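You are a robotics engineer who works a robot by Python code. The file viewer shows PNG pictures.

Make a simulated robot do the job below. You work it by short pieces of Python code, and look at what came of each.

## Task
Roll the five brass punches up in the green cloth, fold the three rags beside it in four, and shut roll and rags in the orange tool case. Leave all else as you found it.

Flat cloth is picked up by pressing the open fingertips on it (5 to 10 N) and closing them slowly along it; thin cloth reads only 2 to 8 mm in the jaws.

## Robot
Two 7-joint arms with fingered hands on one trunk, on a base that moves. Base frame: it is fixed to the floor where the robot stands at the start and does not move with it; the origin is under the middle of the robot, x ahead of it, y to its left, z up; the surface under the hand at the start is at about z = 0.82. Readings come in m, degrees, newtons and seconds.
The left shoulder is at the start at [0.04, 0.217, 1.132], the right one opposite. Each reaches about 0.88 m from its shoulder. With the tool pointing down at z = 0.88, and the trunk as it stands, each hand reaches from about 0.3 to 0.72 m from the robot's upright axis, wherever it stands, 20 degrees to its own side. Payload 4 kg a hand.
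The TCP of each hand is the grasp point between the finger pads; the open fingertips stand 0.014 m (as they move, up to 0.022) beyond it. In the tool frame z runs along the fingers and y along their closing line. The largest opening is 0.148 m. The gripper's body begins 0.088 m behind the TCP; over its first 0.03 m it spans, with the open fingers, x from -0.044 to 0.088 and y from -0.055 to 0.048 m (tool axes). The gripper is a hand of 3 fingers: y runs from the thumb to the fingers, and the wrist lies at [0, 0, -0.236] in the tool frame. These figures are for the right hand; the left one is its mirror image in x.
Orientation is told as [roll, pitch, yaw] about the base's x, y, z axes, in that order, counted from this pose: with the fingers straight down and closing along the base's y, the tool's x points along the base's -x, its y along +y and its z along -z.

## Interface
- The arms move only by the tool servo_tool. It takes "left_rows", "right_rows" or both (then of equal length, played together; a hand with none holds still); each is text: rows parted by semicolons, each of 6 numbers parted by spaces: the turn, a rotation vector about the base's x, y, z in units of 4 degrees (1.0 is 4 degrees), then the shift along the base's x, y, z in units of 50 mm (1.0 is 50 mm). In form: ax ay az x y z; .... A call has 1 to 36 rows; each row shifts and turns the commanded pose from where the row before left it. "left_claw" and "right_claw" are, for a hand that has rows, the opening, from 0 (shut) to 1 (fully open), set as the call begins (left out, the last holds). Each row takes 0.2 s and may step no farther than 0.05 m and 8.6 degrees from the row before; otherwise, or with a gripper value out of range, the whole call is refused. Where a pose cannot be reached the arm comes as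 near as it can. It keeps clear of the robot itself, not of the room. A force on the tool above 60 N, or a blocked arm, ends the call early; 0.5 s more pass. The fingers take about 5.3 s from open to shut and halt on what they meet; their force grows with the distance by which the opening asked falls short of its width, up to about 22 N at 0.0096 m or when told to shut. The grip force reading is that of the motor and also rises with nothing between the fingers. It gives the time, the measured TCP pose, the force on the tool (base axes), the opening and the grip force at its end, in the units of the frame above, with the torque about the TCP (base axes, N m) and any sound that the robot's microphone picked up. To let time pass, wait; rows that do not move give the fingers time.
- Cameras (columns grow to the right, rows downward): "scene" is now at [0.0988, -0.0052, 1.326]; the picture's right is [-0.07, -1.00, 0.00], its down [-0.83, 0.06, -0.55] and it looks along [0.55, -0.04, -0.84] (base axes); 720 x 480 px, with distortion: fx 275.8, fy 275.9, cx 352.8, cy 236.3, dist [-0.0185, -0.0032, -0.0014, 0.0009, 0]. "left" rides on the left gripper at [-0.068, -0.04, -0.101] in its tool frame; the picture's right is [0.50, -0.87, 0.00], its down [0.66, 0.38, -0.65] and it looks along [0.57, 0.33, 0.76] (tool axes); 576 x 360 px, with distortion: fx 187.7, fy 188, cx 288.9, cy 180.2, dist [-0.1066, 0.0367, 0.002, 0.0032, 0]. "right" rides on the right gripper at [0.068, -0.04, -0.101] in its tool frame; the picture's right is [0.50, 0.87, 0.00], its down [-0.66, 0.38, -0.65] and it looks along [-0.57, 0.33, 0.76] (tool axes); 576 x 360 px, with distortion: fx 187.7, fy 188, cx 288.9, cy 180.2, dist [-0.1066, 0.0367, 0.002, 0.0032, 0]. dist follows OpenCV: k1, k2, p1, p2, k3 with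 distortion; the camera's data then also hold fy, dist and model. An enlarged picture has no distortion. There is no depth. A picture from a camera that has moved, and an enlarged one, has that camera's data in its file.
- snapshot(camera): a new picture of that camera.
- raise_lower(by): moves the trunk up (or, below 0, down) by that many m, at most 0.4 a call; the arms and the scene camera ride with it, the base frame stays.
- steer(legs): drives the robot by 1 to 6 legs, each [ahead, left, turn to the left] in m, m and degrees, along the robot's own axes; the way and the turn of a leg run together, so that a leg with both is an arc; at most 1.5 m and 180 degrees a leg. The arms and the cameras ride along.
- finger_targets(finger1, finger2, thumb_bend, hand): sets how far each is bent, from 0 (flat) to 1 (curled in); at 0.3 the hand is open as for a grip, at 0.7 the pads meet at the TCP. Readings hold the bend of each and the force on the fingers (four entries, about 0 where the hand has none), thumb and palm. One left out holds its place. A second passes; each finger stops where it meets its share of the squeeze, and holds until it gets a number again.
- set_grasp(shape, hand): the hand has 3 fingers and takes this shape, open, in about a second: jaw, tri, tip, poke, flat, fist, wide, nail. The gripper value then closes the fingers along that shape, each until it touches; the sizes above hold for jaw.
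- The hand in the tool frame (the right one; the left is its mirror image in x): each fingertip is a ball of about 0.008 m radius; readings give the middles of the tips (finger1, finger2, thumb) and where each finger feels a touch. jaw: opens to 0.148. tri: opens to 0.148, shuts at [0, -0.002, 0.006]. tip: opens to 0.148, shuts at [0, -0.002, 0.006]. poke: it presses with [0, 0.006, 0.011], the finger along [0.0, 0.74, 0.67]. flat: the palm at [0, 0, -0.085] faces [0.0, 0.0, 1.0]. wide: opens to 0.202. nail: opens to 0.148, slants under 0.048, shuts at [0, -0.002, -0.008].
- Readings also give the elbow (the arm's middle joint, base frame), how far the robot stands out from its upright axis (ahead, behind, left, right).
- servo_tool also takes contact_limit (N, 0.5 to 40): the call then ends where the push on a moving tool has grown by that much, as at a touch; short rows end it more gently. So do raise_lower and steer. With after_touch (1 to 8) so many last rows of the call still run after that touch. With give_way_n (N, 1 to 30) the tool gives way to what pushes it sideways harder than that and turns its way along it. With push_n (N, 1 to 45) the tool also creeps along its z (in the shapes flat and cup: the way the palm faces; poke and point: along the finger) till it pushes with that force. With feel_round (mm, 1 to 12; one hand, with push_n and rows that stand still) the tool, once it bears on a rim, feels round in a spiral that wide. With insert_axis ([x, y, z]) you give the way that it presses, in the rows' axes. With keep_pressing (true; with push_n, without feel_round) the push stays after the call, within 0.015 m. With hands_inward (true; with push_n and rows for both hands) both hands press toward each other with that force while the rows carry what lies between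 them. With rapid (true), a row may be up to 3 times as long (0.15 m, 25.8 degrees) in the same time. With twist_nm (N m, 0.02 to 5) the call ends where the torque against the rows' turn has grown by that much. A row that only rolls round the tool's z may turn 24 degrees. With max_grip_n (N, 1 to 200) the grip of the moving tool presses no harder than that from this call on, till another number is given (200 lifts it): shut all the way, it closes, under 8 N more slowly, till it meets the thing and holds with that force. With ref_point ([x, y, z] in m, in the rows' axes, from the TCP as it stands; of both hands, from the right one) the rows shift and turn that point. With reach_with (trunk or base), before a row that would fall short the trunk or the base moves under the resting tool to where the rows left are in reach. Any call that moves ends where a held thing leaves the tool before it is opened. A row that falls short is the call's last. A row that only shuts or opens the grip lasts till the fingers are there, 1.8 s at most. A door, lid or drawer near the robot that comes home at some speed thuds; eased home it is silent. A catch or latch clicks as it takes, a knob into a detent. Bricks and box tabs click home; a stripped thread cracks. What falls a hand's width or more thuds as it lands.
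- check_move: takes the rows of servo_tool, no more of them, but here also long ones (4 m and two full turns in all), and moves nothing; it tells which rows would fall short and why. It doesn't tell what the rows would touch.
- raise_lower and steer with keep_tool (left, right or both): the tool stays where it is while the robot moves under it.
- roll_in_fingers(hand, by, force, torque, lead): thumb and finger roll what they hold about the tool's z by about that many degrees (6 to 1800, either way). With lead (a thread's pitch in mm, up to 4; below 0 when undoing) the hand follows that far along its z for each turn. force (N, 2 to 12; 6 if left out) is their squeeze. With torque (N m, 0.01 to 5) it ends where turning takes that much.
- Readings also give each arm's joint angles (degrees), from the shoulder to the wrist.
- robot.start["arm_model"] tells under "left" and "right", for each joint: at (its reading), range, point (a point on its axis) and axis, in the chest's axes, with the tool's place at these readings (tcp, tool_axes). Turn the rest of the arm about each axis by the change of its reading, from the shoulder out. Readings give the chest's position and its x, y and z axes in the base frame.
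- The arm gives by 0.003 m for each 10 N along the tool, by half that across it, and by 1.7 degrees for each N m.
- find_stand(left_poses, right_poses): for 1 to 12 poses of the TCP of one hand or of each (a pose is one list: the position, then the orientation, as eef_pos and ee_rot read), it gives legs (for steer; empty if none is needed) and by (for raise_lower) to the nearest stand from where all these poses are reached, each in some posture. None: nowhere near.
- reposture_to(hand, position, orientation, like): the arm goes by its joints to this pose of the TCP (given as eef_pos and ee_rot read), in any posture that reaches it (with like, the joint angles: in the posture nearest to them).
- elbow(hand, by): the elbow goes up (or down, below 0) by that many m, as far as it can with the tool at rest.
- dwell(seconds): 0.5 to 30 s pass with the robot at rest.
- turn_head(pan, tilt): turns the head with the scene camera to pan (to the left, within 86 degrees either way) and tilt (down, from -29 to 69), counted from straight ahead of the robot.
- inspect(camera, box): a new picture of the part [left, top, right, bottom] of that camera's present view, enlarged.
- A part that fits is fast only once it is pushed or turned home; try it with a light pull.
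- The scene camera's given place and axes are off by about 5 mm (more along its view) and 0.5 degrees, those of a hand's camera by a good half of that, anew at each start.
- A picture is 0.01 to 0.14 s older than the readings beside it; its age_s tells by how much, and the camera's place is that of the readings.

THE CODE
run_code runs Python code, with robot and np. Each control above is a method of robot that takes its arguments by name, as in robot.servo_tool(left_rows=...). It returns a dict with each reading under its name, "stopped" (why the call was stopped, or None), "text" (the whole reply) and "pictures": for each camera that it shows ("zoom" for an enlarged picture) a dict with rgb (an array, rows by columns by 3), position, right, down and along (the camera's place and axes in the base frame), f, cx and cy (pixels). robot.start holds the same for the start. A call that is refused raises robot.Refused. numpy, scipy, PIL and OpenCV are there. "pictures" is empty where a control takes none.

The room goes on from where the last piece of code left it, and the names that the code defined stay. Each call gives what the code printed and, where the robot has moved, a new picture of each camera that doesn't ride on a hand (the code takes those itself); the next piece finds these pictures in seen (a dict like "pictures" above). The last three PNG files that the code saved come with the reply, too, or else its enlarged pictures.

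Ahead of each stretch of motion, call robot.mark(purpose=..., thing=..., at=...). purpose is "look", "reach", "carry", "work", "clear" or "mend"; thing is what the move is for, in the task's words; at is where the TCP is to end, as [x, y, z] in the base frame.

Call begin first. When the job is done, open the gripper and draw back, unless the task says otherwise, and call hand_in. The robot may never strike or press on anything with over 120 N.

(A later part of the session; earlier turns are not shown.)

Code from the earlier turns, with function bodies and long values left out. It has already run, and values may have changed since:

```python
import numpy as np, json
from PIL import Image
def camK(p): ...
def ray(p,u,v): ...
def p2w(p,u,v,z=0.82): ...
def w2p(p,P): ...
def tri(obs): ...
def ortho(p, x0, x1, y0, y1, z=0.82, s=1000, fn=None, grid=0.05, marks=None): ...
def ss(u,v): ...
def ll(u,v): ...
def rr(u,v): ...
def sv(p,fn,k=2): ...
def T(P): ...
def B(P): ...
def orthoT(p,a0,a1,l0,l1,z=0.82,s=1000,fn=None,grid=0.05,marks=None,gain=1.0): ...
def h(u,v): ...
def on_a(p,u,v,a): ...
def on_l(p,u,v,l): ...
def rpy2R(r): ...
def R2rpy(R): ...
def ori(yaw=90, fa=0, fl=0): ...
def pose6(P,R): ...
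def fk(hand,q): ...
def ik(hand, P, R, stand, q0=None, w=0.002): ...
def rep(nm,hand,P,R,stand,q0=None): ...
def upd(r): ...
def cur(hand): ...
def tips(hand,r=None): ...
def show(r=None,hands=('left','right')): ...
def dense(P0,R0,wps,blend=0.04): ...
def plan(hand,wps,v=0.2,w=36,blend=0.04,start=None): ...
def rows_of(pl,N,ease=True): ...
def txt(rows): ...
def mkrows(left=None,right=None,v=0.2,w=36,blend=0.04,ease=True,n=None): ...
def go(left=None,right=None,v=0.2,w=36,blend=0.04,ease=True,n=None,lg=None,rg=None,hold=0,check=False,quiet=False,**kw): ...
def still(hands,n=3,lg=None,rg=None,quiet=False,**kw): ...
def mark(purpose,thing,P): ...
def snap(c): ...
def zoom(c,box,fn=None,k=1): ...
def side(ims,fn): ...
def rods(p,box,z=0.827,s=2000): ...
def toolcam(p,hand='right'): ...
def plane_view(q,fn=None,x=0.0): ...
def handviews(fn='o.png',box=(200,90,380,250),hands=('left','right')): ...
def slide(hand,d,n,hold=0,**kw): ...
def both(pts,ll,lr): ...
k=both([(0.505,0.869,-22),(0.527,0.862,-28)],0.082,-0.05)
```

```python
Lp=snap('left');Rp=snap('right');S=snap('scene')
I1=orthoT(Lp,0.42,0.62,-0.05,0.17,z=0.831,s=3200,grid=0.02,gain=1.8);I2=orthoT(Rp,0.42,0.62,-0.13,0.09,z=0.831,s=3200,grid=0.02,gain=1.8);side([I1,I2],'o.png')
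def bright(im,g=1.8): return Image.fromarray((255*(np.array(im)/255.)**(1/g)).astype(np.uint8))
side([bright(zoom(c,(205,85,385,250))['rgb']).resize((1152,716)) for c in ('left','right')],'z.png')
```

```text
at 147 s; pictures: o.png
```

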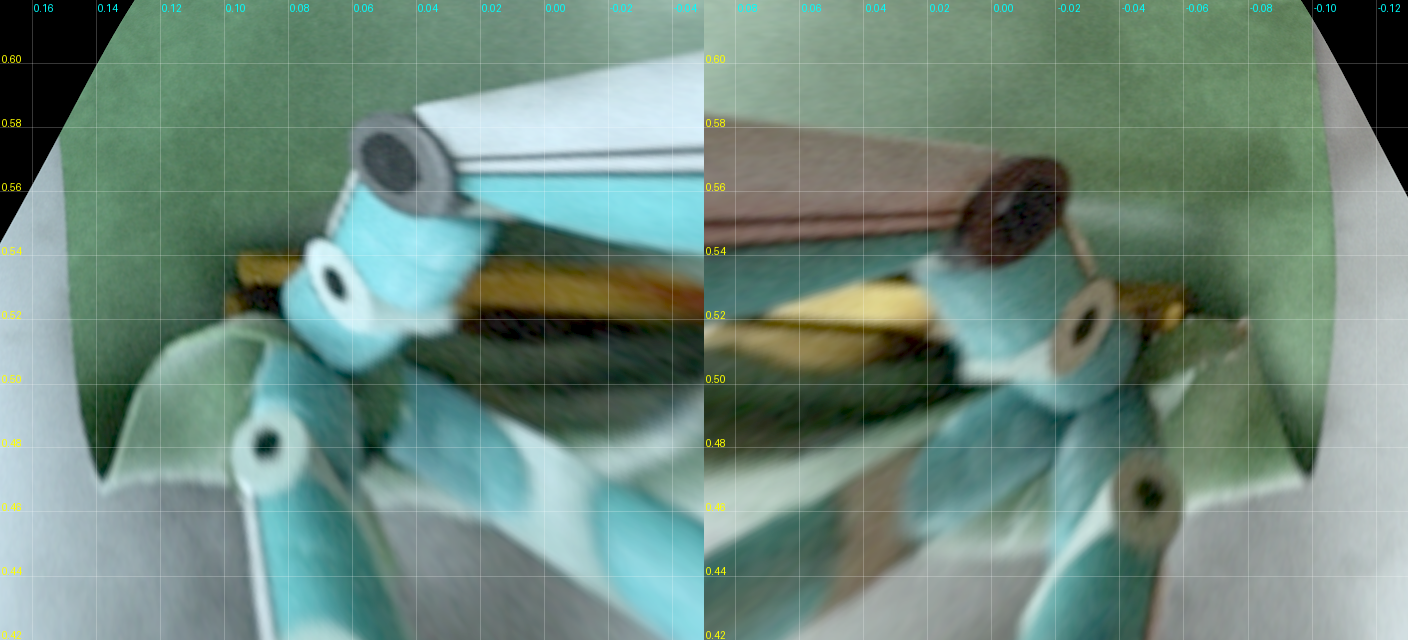

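```python
mark('work','green cloth',(0.573,-0.05,0.841))
k=both([(0.556,0.86,-24),(0.573,0.854,-21),(0.574,0.841,-21)],0.083,-0.051)
go(**k,check=True)
r=go(**k,v=0.035,w=15,blend=0.008,hold=2)
print(tips('left'),tips('right'))
Lp=snap('left');Rp=snap('right')
I1=orthoT(Lp,0.44,0.66,-0.05,0.17,z=0.831,s=3000,grid=0.02,gain=1.8);I2=orthoT(Rp,0.44,0.66,-0.13,0.09,z=0.831,s=3000,grid=0.02,gain=1.8);side([I1,I2],'o.png')
zoom('scene',[270,170,430,290],'z.png',2)
```

```text
check 3 every row is in reach
left fingertips at the last pose, as now bent (base frame): [[0.517, 0.253, 0.838], [0.521, 0.235, 0.838], [0.53, 0.247, 0.833]]
right fingertips at the last pose, as now bent (base frame): [[0.558, 0.106, 0.838], [0.557, 0.123, 0.838], [0.567, 0.118, 0.833]]
t=149.2 stopped=None base [0.034, 0.0059, 17.0] chest z 1.1326
  left P [0.5749 0.0825 0.8428] rpy [21.  -0.5 91. ] F [-0.6 -0.2  3.8] gap 0.0044 grip 22.2 jaw ff [0.0, 0.0, 0.1, 0.1, 0.0] q [86, 11, -95, 55, -117, 121, 4]
  right P [ 0.5733 -0.0497  0.8427] rpy [20.9  0.2 89.3] F [-1.1  2.2  4.2] gap 0.0007 grip 22.3 jaw ff [0.1, 0.0, 0.0, 0.0, 0.0] q [86, 6, -97, 52, -114, 119, 6]
  * left joints allow a turn about the tool's z of: [170.0, -190.0] | right joints allow a turn about the tool's z of: [180.0, -180.0]
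  wall 29s rows 13
[[0.5691 0.0925 0.8397]
 [0.5675 0.0735 0.8397]
 [0.5798 0.0833 0.8342]] [[ 0.5644 -0.0587  0.839 ]
 [ 0.5689 -0.0431  0.8397]
 [ 0.5771 -0.0504  0.8348]]
at 149 s; pictures: scene, o.png, z.png
```

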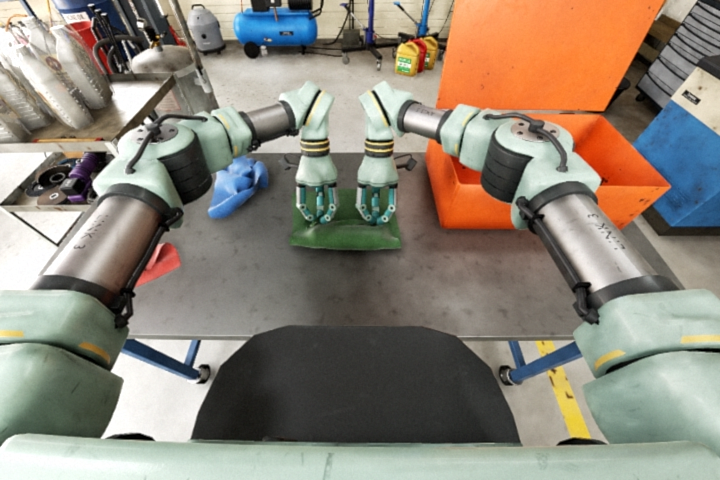

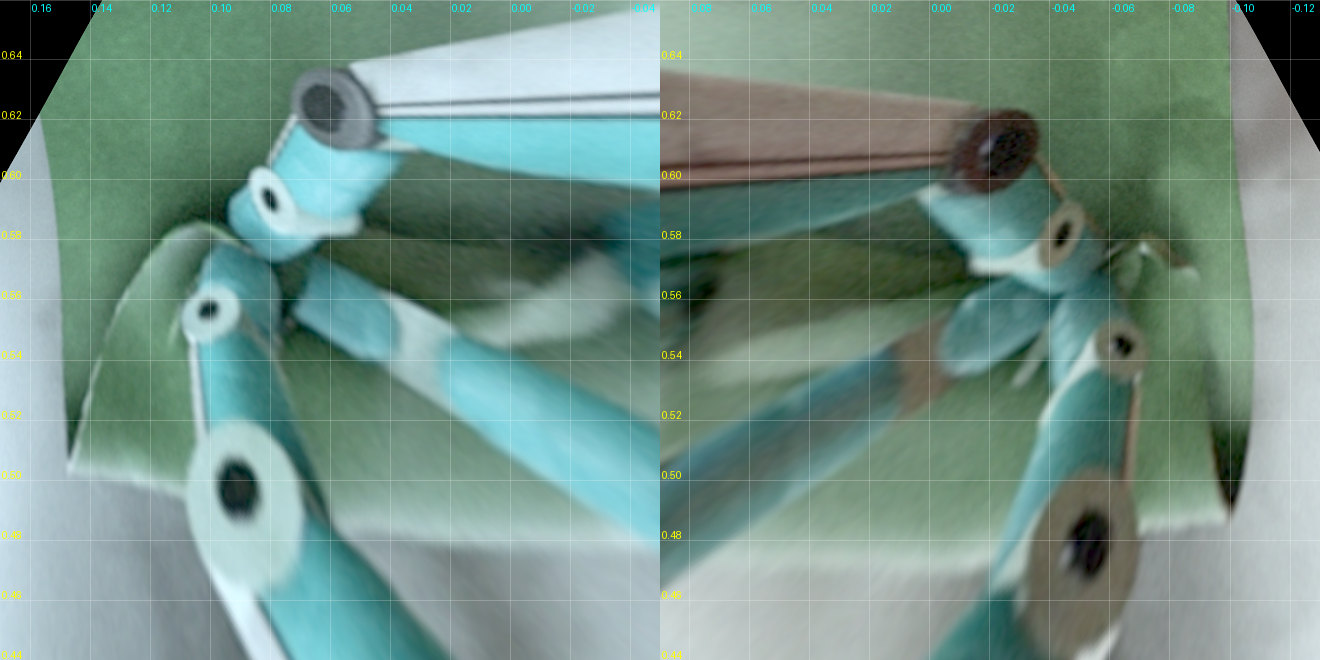

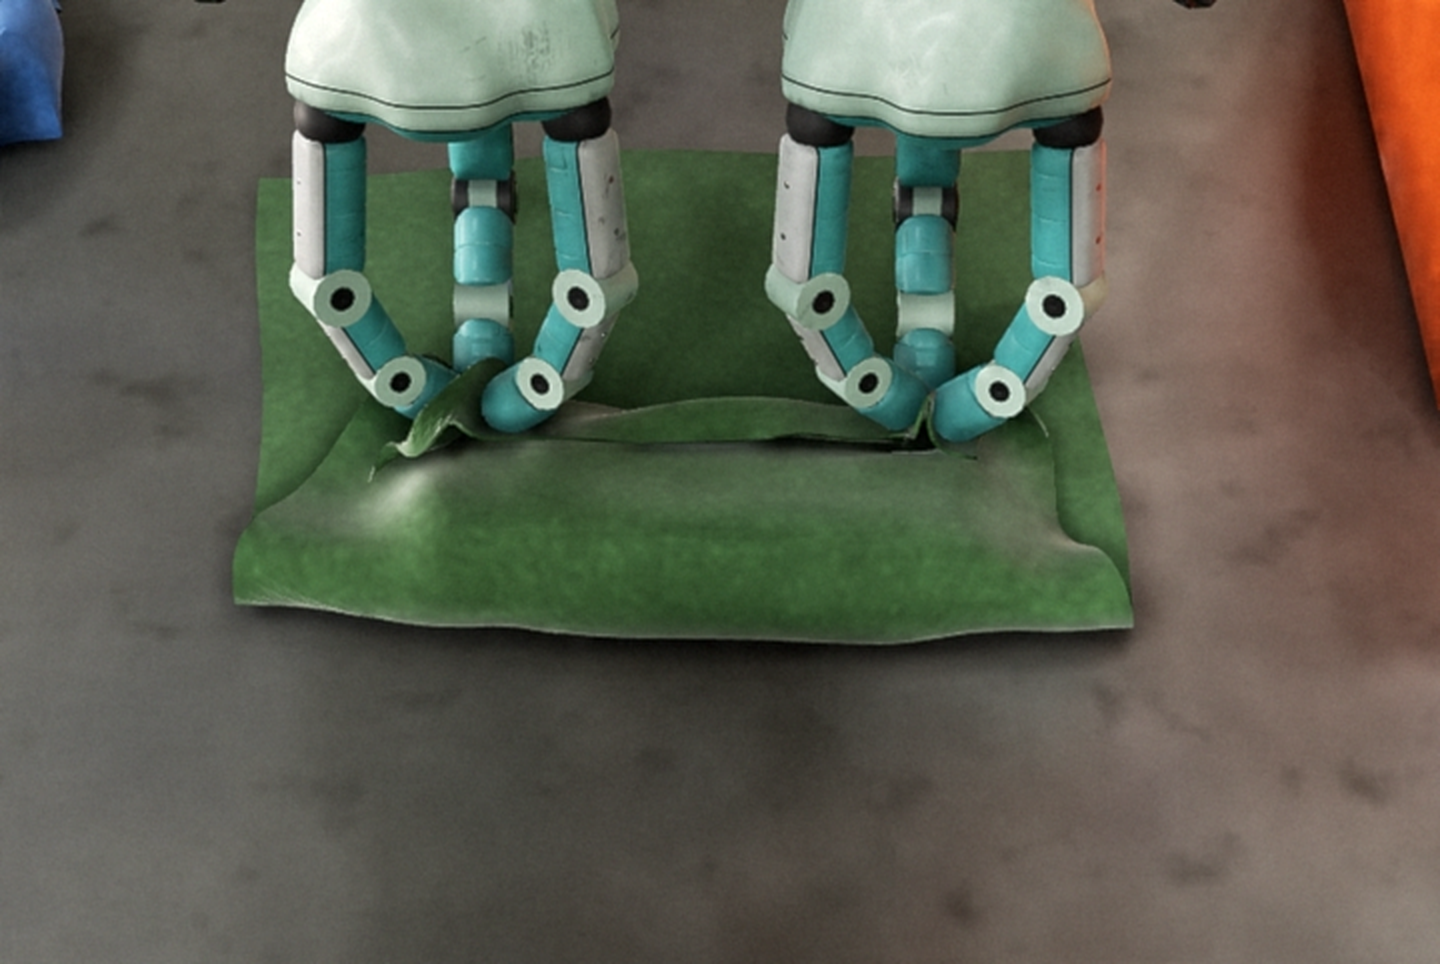

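```python
mark('clear','green cloth',(0.50,-0.13,0.92))
r=go(**both([(0.581,0.846,-19)],0.083,-0.051),lg=0.035,rg=0.035,v=0.01,n=6)
r=go(left=[((0.60,0.083,0.853),ori(91,-14)),((0.60,0.09,0.89),ori(90,-8)),((0.53,0.22,0.93),ori(90))],right=[((0.60,-0.051,0.853),ori(89,-14)),((0.60,-0.055,0.89),ori(90,-8)),((0.52,-0.10,0.925),ori(90))],v=0.12,blend=0.02)
S=snap('scene');orthoT(S,0.42,0.74,-0.16,0.2,z=0.835,s=2500,grid=0.02,fn='o.png',gain=1.3)
zoom('scene',[270,170,430,290],'z.png',2);side([bright(snap(c)['rgb'],1.3) for c in ('left','right')],'h.png')
```

```text
t=151.8 stopped=None base [0.034, 0.0059, 17.0] chest z 1.1325
  left P [0.5806 0.0838 0.8442] rpy [19.3 -0.4 90.7] F [-1.3 -0.9  1.2] gap 0.034 grip 0.1 jaw ff [0.1, 0.0, 0.0, 0.0, 0.0] q [86, 11, -95, 56, -118, 119, 5]
  right P [ 0.5816 -0.052   0.8441] rpy [19.3  0.2 88.8] F [-0.9 -0.8 -0.7] gap 0.0351 grip 0.1 jaw ff [0.0, 0.1, 0.1, 0.0, 0.0] q [86, 6, -96, 52, -114, 118, 7]
  * left joints allow a turn about the tool's z of: [180.0, -180.0] | right joints allow a turn about the tool's z of: [180.0, -180.0]
  wall 21s rows 6
t=154.5 stopped=None base [0.034, 0.0059, 17.0] chest z 1.1325
  left P [0.5292 0.2205 0.9297] rpy [ 0.   0.  90.1] F [ 0.2 -0.1 -0.1] gap 0.0341 grip 0.1 jaw ff [0.0, 0.0, 0.0, 0.0, 0.0] q [94, 44, -89, 103, -124, 113, 23]
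  right P [ 0.5188 -0.1004  0.9252] rpy [-0.3  0.4 90. ] F [ 0.9  0.1 -0.1] gap 0.0352 grip 0.0 jaw ff [0.1, 0.0, 0.1, 0.1, 0.0] q [94, 27, -90, 102, -123, 112, 38]
  * left joints allow a turn about the tool's z of: [200.0, -170.0] | right joints allow a turn about the tool's z of: [160.0, -210.0]
  wall 12s rows 11
at 155 s; pictures: scene, o.png, z.png, h.png
```

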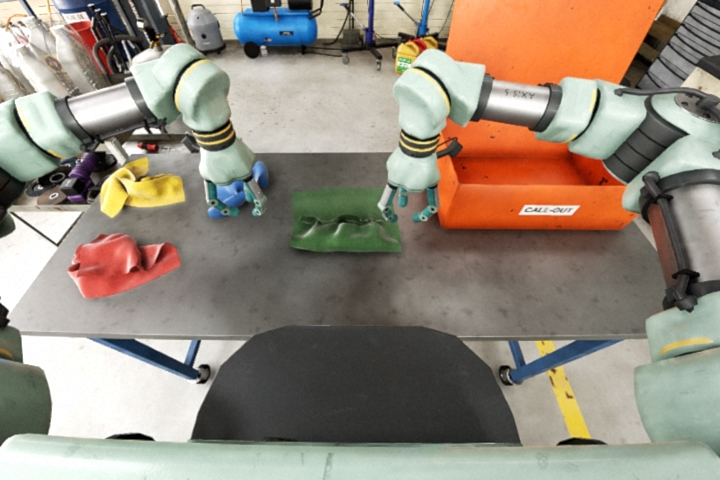

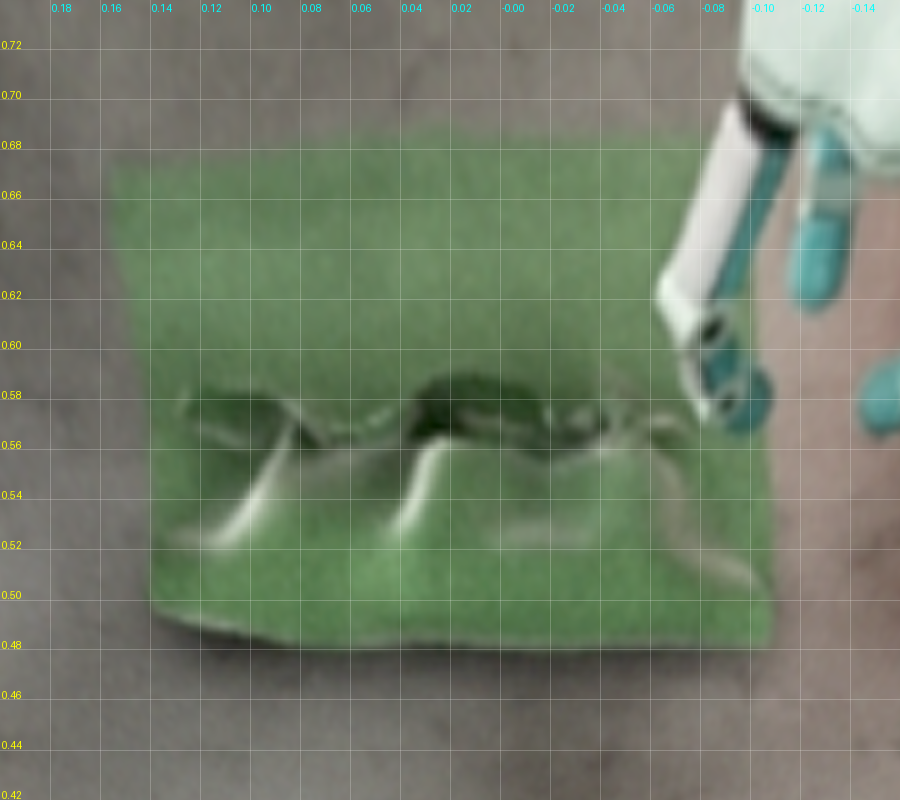

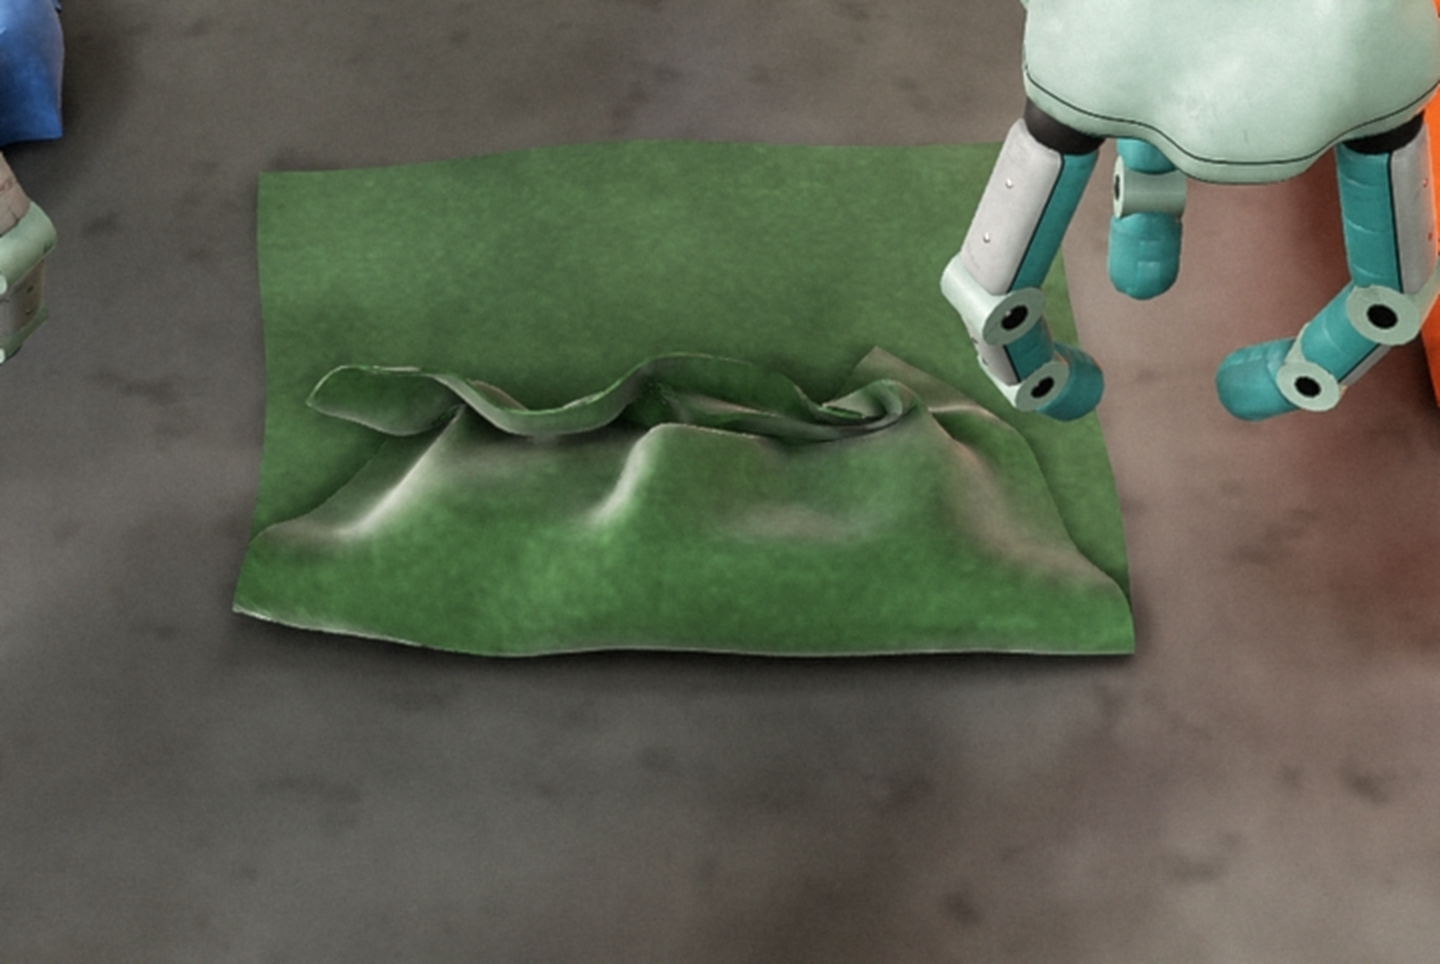

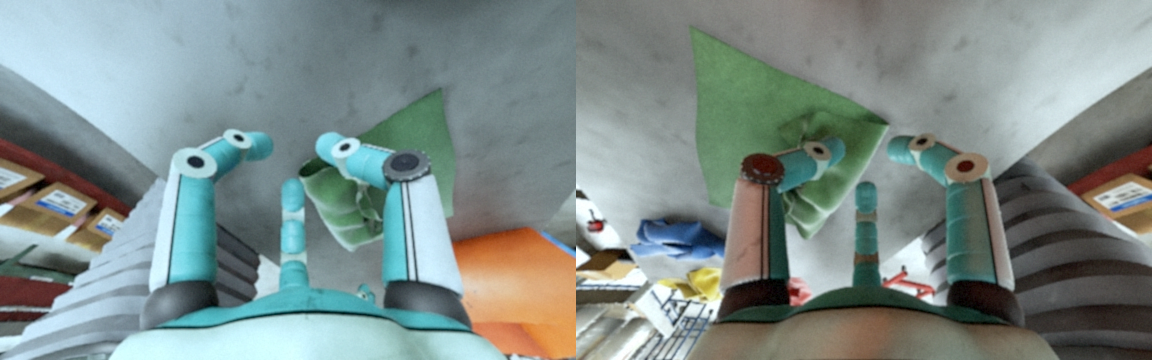

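```python
mark('reach','green cloth with the punches',(0.501,0.02,0.838))
r=upd(robot.finger_targets(finger1=0.48,finger2=0.48,thumb_bend=0.2,hand='right'));show(r,('right',));print(r['right_fingertips'],r['right_bend'])
r=go(right=[((0.503,0.02,0.90),ori(90)),((0.501,0.02,0.875),ori(90))],v=0.12,blend=0.02);print(r['right_fingertips'],r['right_bend']);print(tips('right'))
Rp=snap('right');orthoT(Rp,0.42,0.68,-0.13,0.17,z=0.833,s=3000,grid=0.02,gain=1.5,marks=tips('right'),fn='o.png')
```

```text
t=156.7 stopped=None base [0.034, 0.0059, 17.0] chest z 1.1325
  right P [ 0.5187 -0.1003  0.9251] rpy [-0.2  0.4 90.1] F [ 0.6 -0.1 -0.1] gap 0.1111 grip 0.0 fingers ff [0.0, 0.0, 0.0, 0.0, 0.0] q [94, 27, -90, 102, -123, 112, 38]
[[0.0412, 0.0247, 0.007], [-0.042, 0.0239, 0.0062], [0.0005, -0.0938, -0.0002]] [0.48, 0.48, 0.31]
t=158.8 stopped=None base [0.034, 0.0058, 17.0] chest z 1.1307
  right P [0.5014 0.02   0.875 ] rpy [-0.1 -0.  90.1] F [ 0.4 -0.3  0.3] gap 0.1136 grip 0.0 fingers ff [0.0, 0.1, 0.0, 0.0, 0.1] q [87, 10, -90, 95, -128, 110, 49]
  * right joints allow a turn about the tool's z of: [140.0, -230.0]
  wall 2s rows 8
[[0.0412, 0.0247, 0.007], [-0.042, 0.0239, 0.0062], [-0.0003, -0.0966, -0.0014]] [0.48, 0.48, 0.29]
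[[ 0.4768 -0.0212  0.868 ]
 [ 0.4774  0.062   0.8688]
 [ 0.598   0.0205  0.8766]]
at 159 s; pictures: scene, o.png
```

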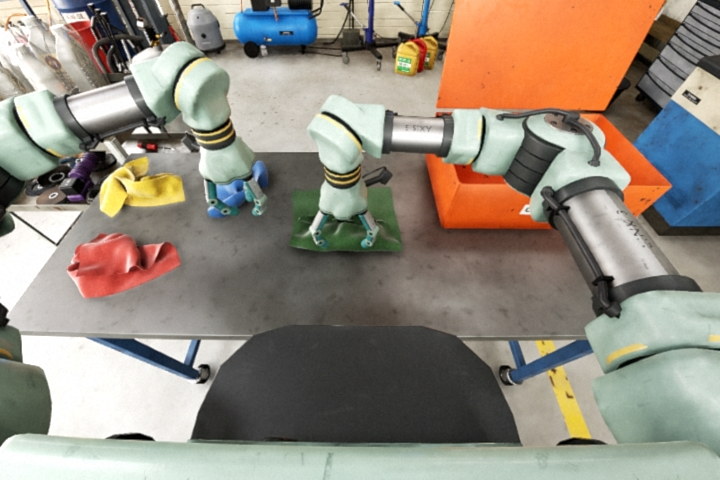

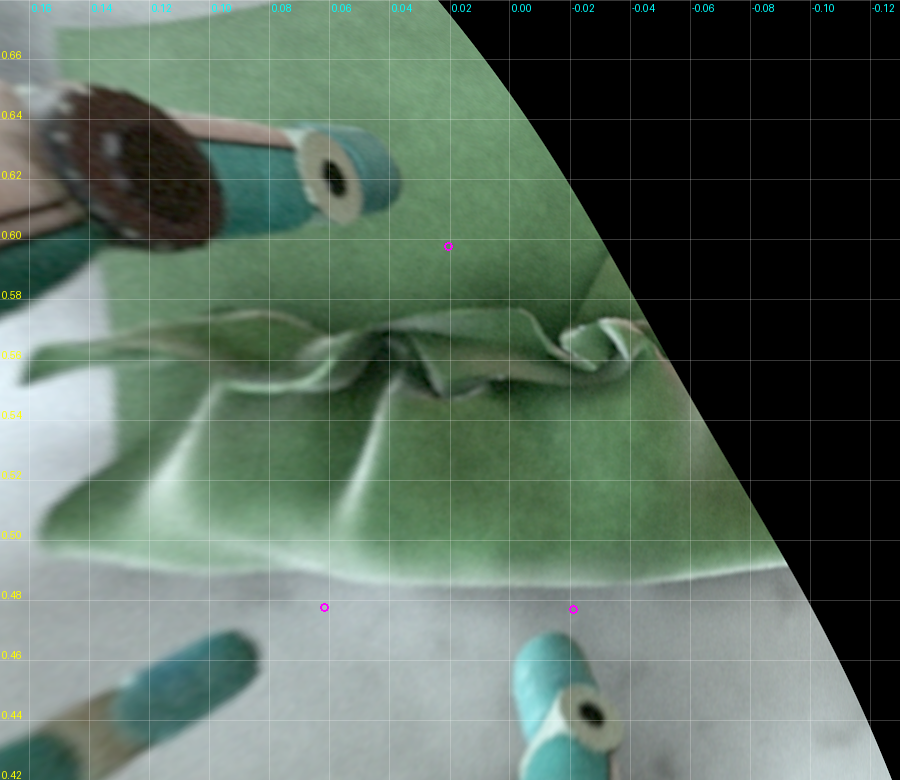

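```python
r=go(right=[((0.499,0.02,0.8378),ori(90,1))],v=0.06)
mark('work','green cloth with the punches',(0.499,0.02,0.838))
r=upd(robot.finger_targets(thumb_bend=0.72,hand='right'));show(r,('right',));print(r['right_fingertips'],r['right_bend'])
r=upd(robot.dwell(seconds=1.0));show(r,('right',));print(r['right_fingertips'],r['right_bend']);print(tips('right'))
zoom('scene',[270,170,430,290],'z.png',2);side([bright(snap(c)['rgb'],1.3) for c in ('left','right')],'h.png')
```

```text
t=160.1 stopped=None base [0.034, 0.0059, 17.0] chest z 1.1307
  right P [0.499  0.0197 0.8381] rpy [-1.  -0.3 90. ] F [ 0.3 -0.1  0.2] gap 0.1136 grip 0.0 fingers ff [0.0, 0.0, 0.1, 0.0, 0.0] q [83, 11, -91, 96, -132, 106, 51]
  * right joints allow a turn about the tool's z of: [140.0, -230.0]
  wall 4s rows 5
t=161.5 stopped=None base [0.034, 0.0059, 17.0] chest z 1.1307
  right P [0.5003 0.0201 0.8394] rpy [-1.4 -0.5 90. ] F [ 2.8 -0.   1.9] gap 0.0737 grip 6.8 fingers ff [0.0, 0.4, 0.0, 0.0, 15.1] q [84, 11, -91, 96, -132, 106, 52]
[[0.0426, 0.0327, 0.0061], [-0.0428, 0.031, 0.0065], [0.0003, -0.044, 0.0124]] [0.45, 0.46, 0.58]
t=162.5 stopped=None base [0.0339, 0.0058, 17.0] chest z 1.1307
  right P [0.4996 0.02   0.8408] rpy [-1.3 -0.4 90.1] F [ 1.9 -0.7  6.5] gap 0.0585 grip 8.6 fingers ff [0.1, 0.5, 0.0, 0.0, 16.4] q [84, 11, -91, 96, -132, 106, 51]
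[[0.0426, 0.0327, 0.0061], [-0.0433, 0.0283, 0.006], [0.0003, -0.0267, 0.0078]] [0.45, 0.47, 0.62]
[[ 0.4671 -0.0227  0.8337]
 [ 0.4714  0.0633  0.8345]
 [ 0.5265  0.0198  0.8336]]
at 163 s; pictures: scene, z.png, h.png
```

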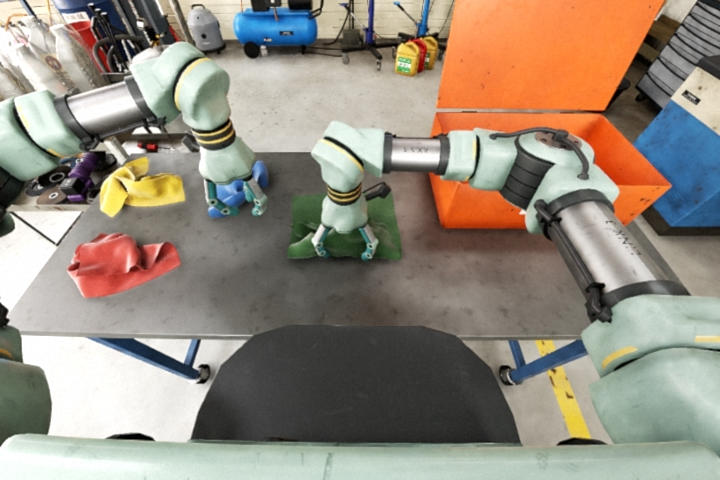

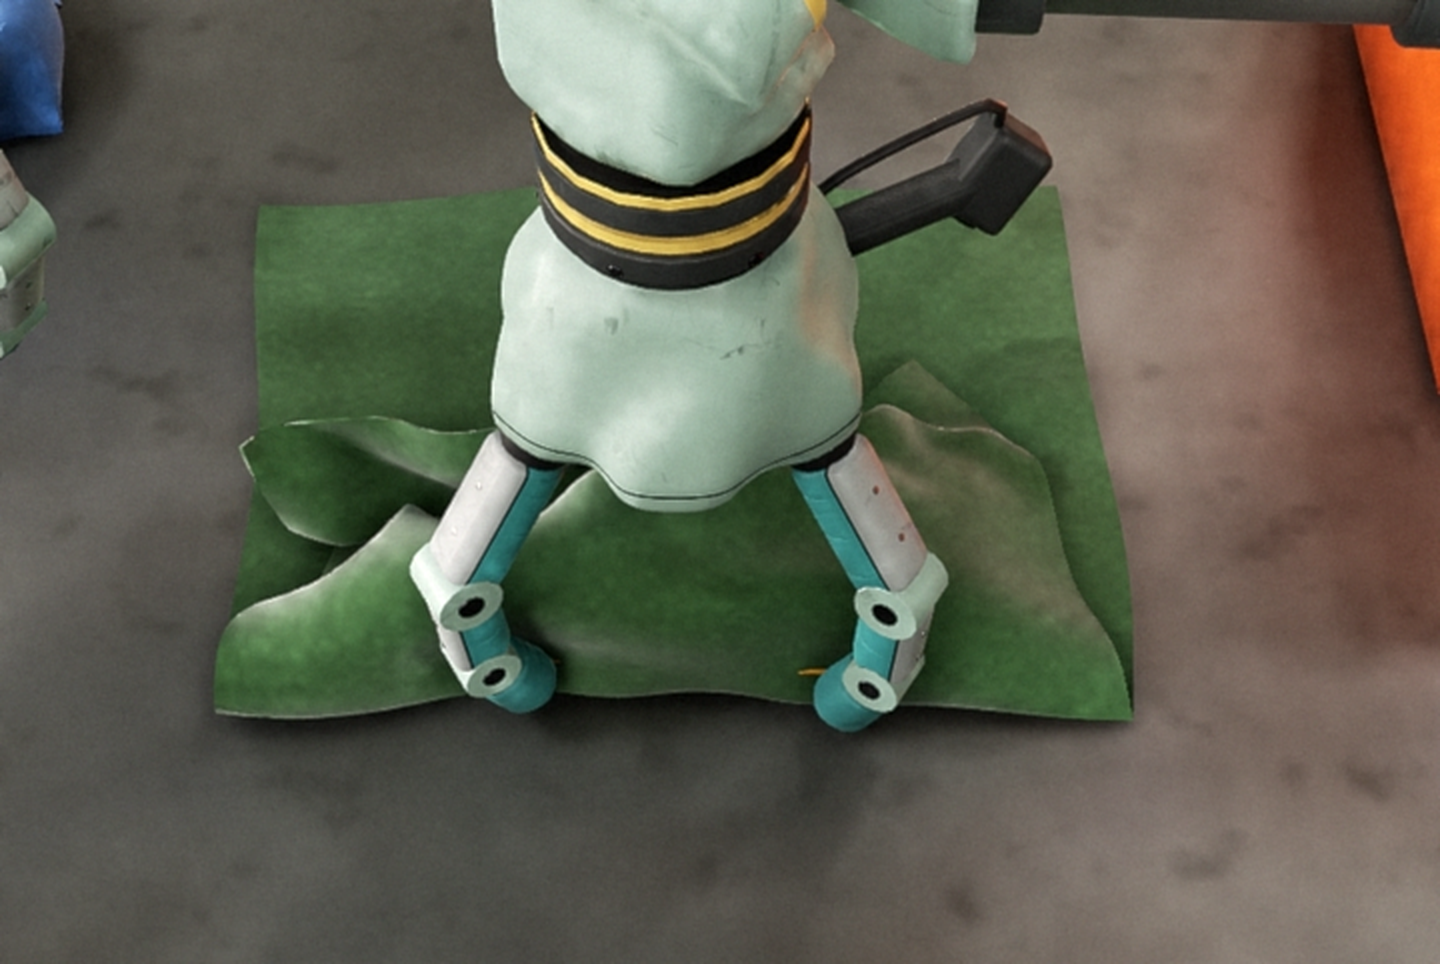

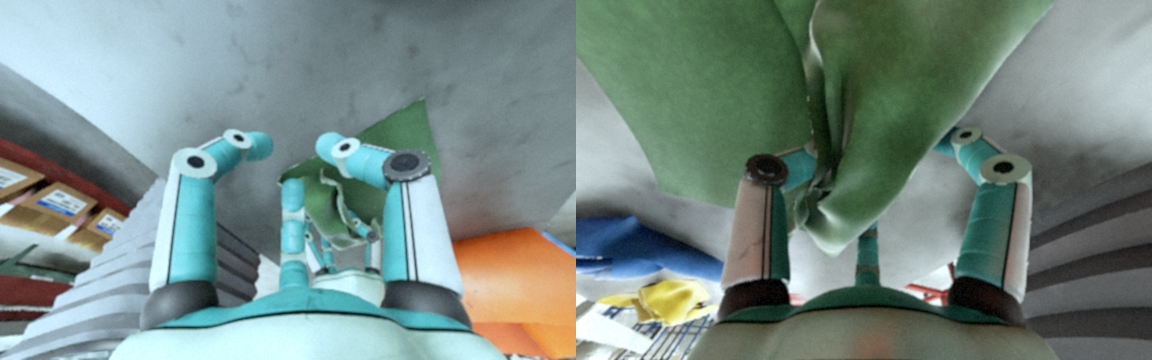

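```python
mark('clear','green cloth with the punches',(0.52,-0.02,0.90))
pr,Rr_=cur('right')
r=go(right=[(pr+[0,0,0.004],None)],v=0.02)
r=upd(robot.finger_targets(thumb_bend=0.42,hand='right'));show(r,('right',));print(tips('right'))
mark('reach','green cloth',(0.64,-0.06,0.85))
r=go(right=[((0.497,0.02,0.85),ori(90)),((0.497,0.02,0.905),ori(90)),((0.56,-0.08,0.925),ori(90))],v=0.14,blend=0.02)
S=snap('scene');orthoT(S,0.42,0.74,-0.16,0.2,z=0.823,s=2500,grid=0.02,fn='o.png',gain=1.3)
zoom('scene',[270,170,430,290],'z.png',2);side([bright(snap(c)['rgb'],1.3) for c in ('left','right')],'h.png')
```

```text
t=164.4 stopped=None base [0.034, 0.0059, 17.0] chest z 1.1307
  right P [0.5    0.0205 0.8465] rpy [-1.5 -0.6 90.1] F [ 2.3 -0.6  9.4] gap 0.0552 grip 8.1 fingers ff [0.2, 0.8, 0.0, 0.0, 15.4] q [84, 11, -91, 96, -131, 107, 51]
  * right joints allow a turn about the tool's z of: [140.0, -230.0]
  wall 9s rows 3
t=165.7 stopped=None base [0.0339, 0.0058, 17.0] chest z 1.1307
  right P [0.4983 0.0205 0.8425] rpy [-0.9 -0.4 90.1] F [-1.6 -0.4  1.1] gap 0.0825 grip 0.0 fingers ff [0.0, 0.1, 0.0, 0.1, 0.0] q [84, 11, -91, 96, -131, 107, 51]
[[ 0.4729 -0.0233  0.8358]
 [ 0.4725  0.0636  0.8374]
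 [ 0.5592  0.0201  0.8372]]
t=166.9 stopped=stopped in row 5 (right hand): the held thing left the tool; the commanded pose is now the measured one base [0.034, 0.0059, 17.0] chest z 1.1307
  right P [0.5102 0.0002 0.908 ] rpy [-0.2  0.2 90.1] F [ 0.1 -0.1 -0.4] gap 0.0801 grip 0.0 fingers ff [0.0, 0.0, 0.0, 0.0, 0.1] q [91, 13, -89, 95, -125, 111, 46]
  * right joints allow a turn about the tool's z of: [150.0, -220.0] | stopped in row 5 (right hand): the held thing left the tool; the commanded pose is now the measured one
  wall 11s rows 9
at 167 s; pictures: scene, o.png, z.png, h.png
```

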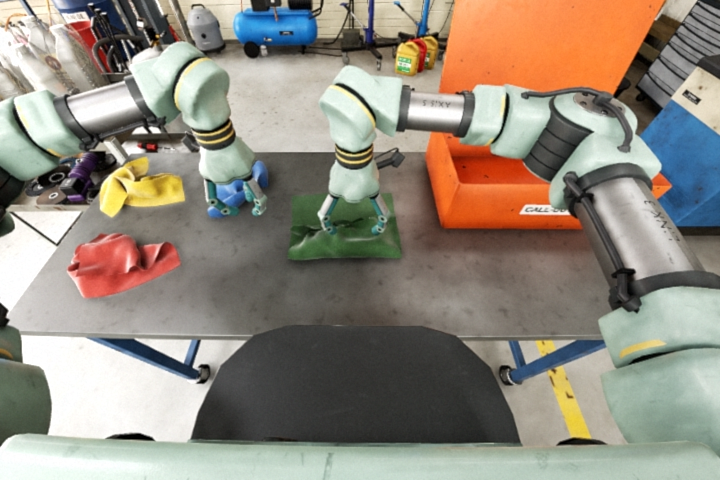

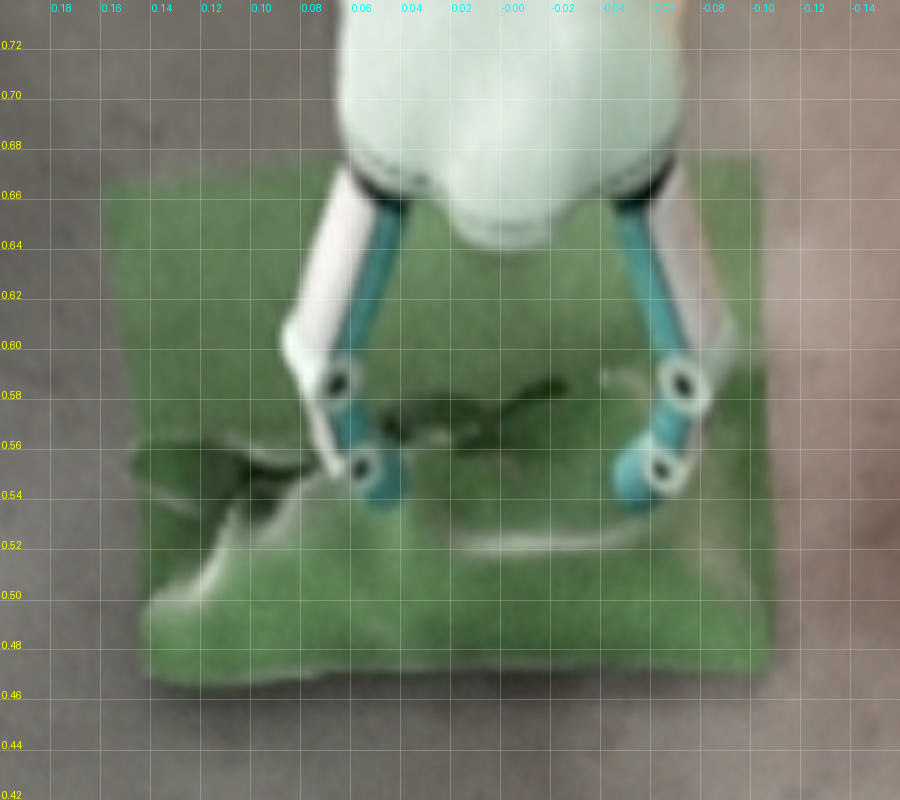

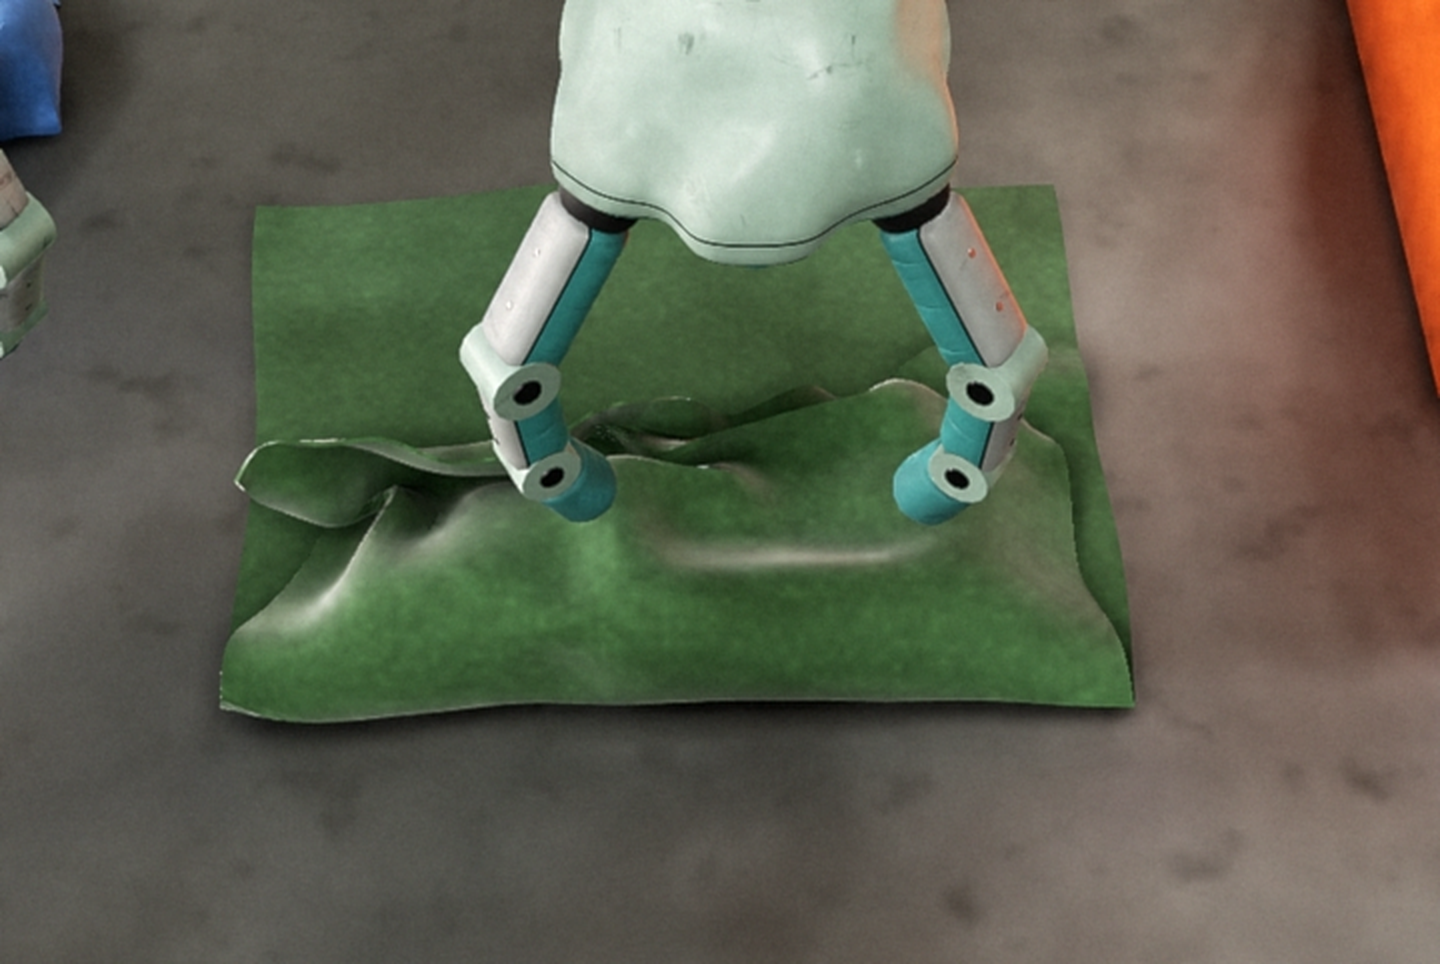

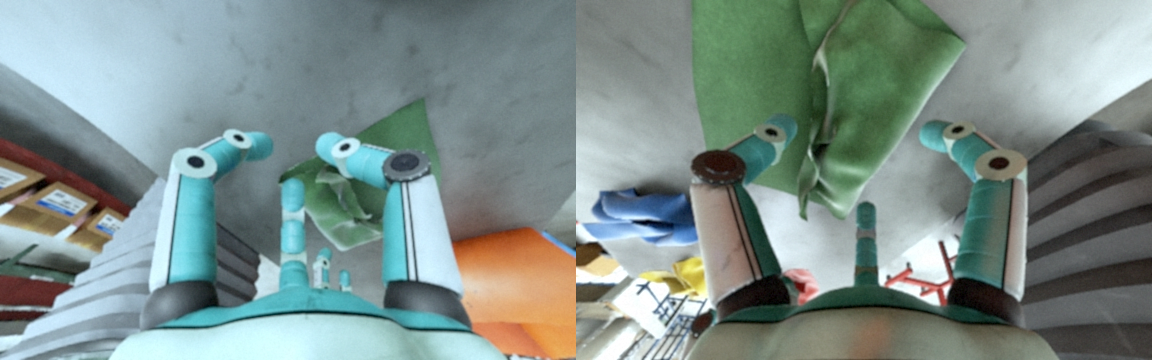

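```python
mark('reach','green cloth',(0.652,-0.058,0.84))
L=[((0.60,0.15,0.90),ori(130)),((0.647,0.108,0.875),ori(150)),((0.647,0.108,0.85),ori(150))]
Rr=[((0.60,-0.05,0.895),ori(50)),((0.652,-0.058,0.875),ori(30)),((0.652,-0.058,0.85),ori(30))]
go(left=L,right=Rr,check=True)
r=go(left=L,right=Rr,lg=0.044,rg=0.044,v=0.15,blend=0.02)
Lp=snap('left');Rp=snap('right')
I1=orthoT(Lp,0.54,0.72,0.02,0.2,z=0.823,s=3500,grid=0.01,marks=tips('left'),gain=1.3);I2=orthoT(Rp,0.54,0.72,-0.14,0.04,z=0.823,s=3500,grid=0.01,marks=tips('right'),gain=1.3);side([I1,I2],'o.png');print(tips('left'),tips('right'))
```

```text
check 11 every row is in reach
left fingertips at the last pose, as now bent (base frame): [[0.563, 0.283, 0.844], [0.606, 0.273, 0.844], [0.594, 0.316, 0.844]]
right fingertips at the last pose, as now bent (base frame): [[0.594, 0.119, 0.844], [0.651, 0.181, 0.844], [0.685, 0.092, 0.844]]
t=169.6 stopped=None base [0.034, 0.0059, 17.0] chest z 1.1307
  left P [0.6473 0.1079 0.8497] rpy [ -0.   -0.1 149.8] F [0.4 0.2 0.7] gap 0.0423 grip 0.1 jaw ff [0.0, 0.0, 0.0, 0.1, 0.0] q [83, 16, -84, 64, -134, 110, 71]
  right P [ 0.6526 -0.0578  0.8494] rpy [-0.1 -0.1 30. ] F [ 0.4 -0.3  0.3] gap 0.0441 grip 0.0 jaw ff [0.0, 0.1, 0.0, 0.0, 0.1] q [84, 9, -86, 57, -131, 108, 74]
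  * left joints allow a turn about the tool's z of: [250.0, -110.0] | right joints allow a turn about the tool's z of: [110.0, -250.0]
  wall 5s rows 11
[[0.6174 0.1078 0.8432]
 [0.6624 0.0817 0.8431]
 [0.6627 0.1331 0.8442]] [[ 0.6224 -0.0577  0.8429]
 [ 0.668  -0.032   0.8433]
 [ 0.6667 -0.0827  0.8437]]
at 170 s; pictures: scene, o.png
```

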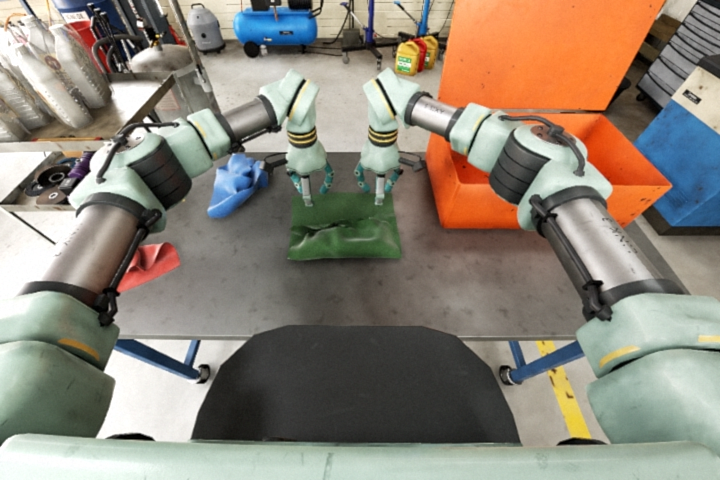

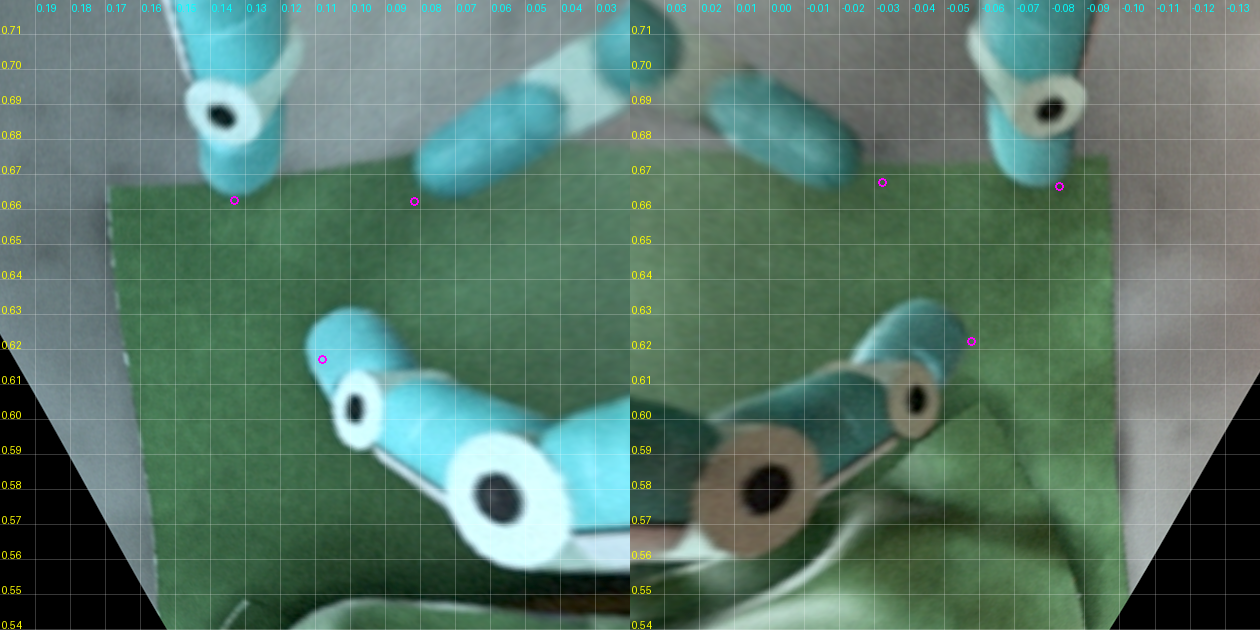

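```python
r=go(left=[((0.645,0.12,0.838),ori(152))],right=[((0.651,-0.054,0.838),ori(30))],v=0.05)
r=still(('left','right'),4,push_n=8)
def slide2(dl,dr,n,hold=0,**kw):
    f=lambda d: txt(np.r_[np.tile(np.r_[0,0,0,B(d)/0.05/n],(n,1)),np.zeros((hold,6))])
    r=upd(robot.servo_tool(left_rows=f(dl),right_rows=f(dr),**kw)); show(r); return r
mark('work','green cloth',(0.64,-0.036,0.836))
r=slide2((-0.012,-0.018,0),(-0.012,0.018,0),8,hold=5,left_claw=0,right_claw=0,push_n=8,max_grip_n=200)
def tipd(hd):
    t=tips(hd); print(hd,'tip dist',[round(float(np.linalg.norm(t[i]-t[j])),4) for i,j in ((0,1),(0,2),(1,2))],'mid',t.mean(0))
tipd('left');tipd('right')
handviews();zoom('scene',[270,150,430,270],'z.png',2)
```

```text
t=170.7 stopped=None base [0.034, 0.0059, 17.0] chest z 1.1307
  left P [0.6451 0.1196 0.8379] rpy [  0.1  -0.2 151.9] F [0.6 0.  0.4] gap 0.0423 grip 0.2 jaw ff [0.0, 0.0, 0.0, 0.1, 0.1] q [82, 18, -83, 65, -134, 110, 73]
  right P [ 0.6505 -0.054   0.8386] rpy [-0.1 -0.1 30. ] F [ 0.2 -0.3  0.2] gap 0.0441 grip 0.0 jaw ff [0.1, 0.0, 0.0, 0.0, 0.1] q [83, 8, -86, 57, -132, 107, 74]
  * left joints allow a turn about the tool's z of: [250.0, -110.0] | right joints allow a turn about the tool's z of: [110.0, -250.0]
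  wall 5s rows 3
t=171.9 stopped=None base [0.0339, 0.0059, 17.0] chest z 1.1309
  left P [0.645  0.1193 0.8354] rpy [  0.    0.3 152.3] F [-0.3  0.3  7.6] gap 0.0445 grip 0.1 jaw ff [0.0, 0.0, 0.1, 0.0, 0.0] q [81, 18, -83, 65, -135, 109, 74]
  right P [ 0.6507 -0.054   0.8355] rpy [ 0.2  0.  30.1] F [-0.2 -0.3  8.8] gap 0.0444 grip 0.0 jaw ff [0.1, 0.1, 0.0, 0.0, 0.1] q [83, 8, -86, 55, -131, 106, 73]
  * left joints allow a turn about the tool's z of: [250.0, -110.0] | right joints allow a turn about the tool's z of: [110.0, -250.0]
t=174.7 stopped=None base [0.0339, 0.0059, 17.0] chest z 1.1308
  left P [0.6325 0.1009 0.8355] rpy [  0.1   0.2 152.3] F [0.2 0.6 6.8] gap 0.0039 grip 21.9 jaw ff [0.0, 0.0, 0.0, 0.0, 0.0] q [81, 17, -83, 68, -135, 110, 77]
  right P [ 0.6383 -0.0358  0.8356] rpy [ 0.2  0.  30.1] F [ 0.5 -0.1  6.4] gap 0.0042 grip 22.0 jaw ff [0.1, 0.1, 0.0, 0.0, 0.1] q [83, 7, -86, 58, -132, 107, 77]
  * left joints allow a turn about the tool's z of: [250.0, -110.0] | right joints allow a turn about the tool's z of: [110.0, -250.0]
left tip dist [0.0155, 0.0153, 0.0153] mid [0.6322 0.0996 0.8302]
right tip dist [0.0151, 0.0168, 0.0146] mid [ 0.6383 -0.0365  0.8301]
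at 175 s; pictures: scene, o.png, z.png
```

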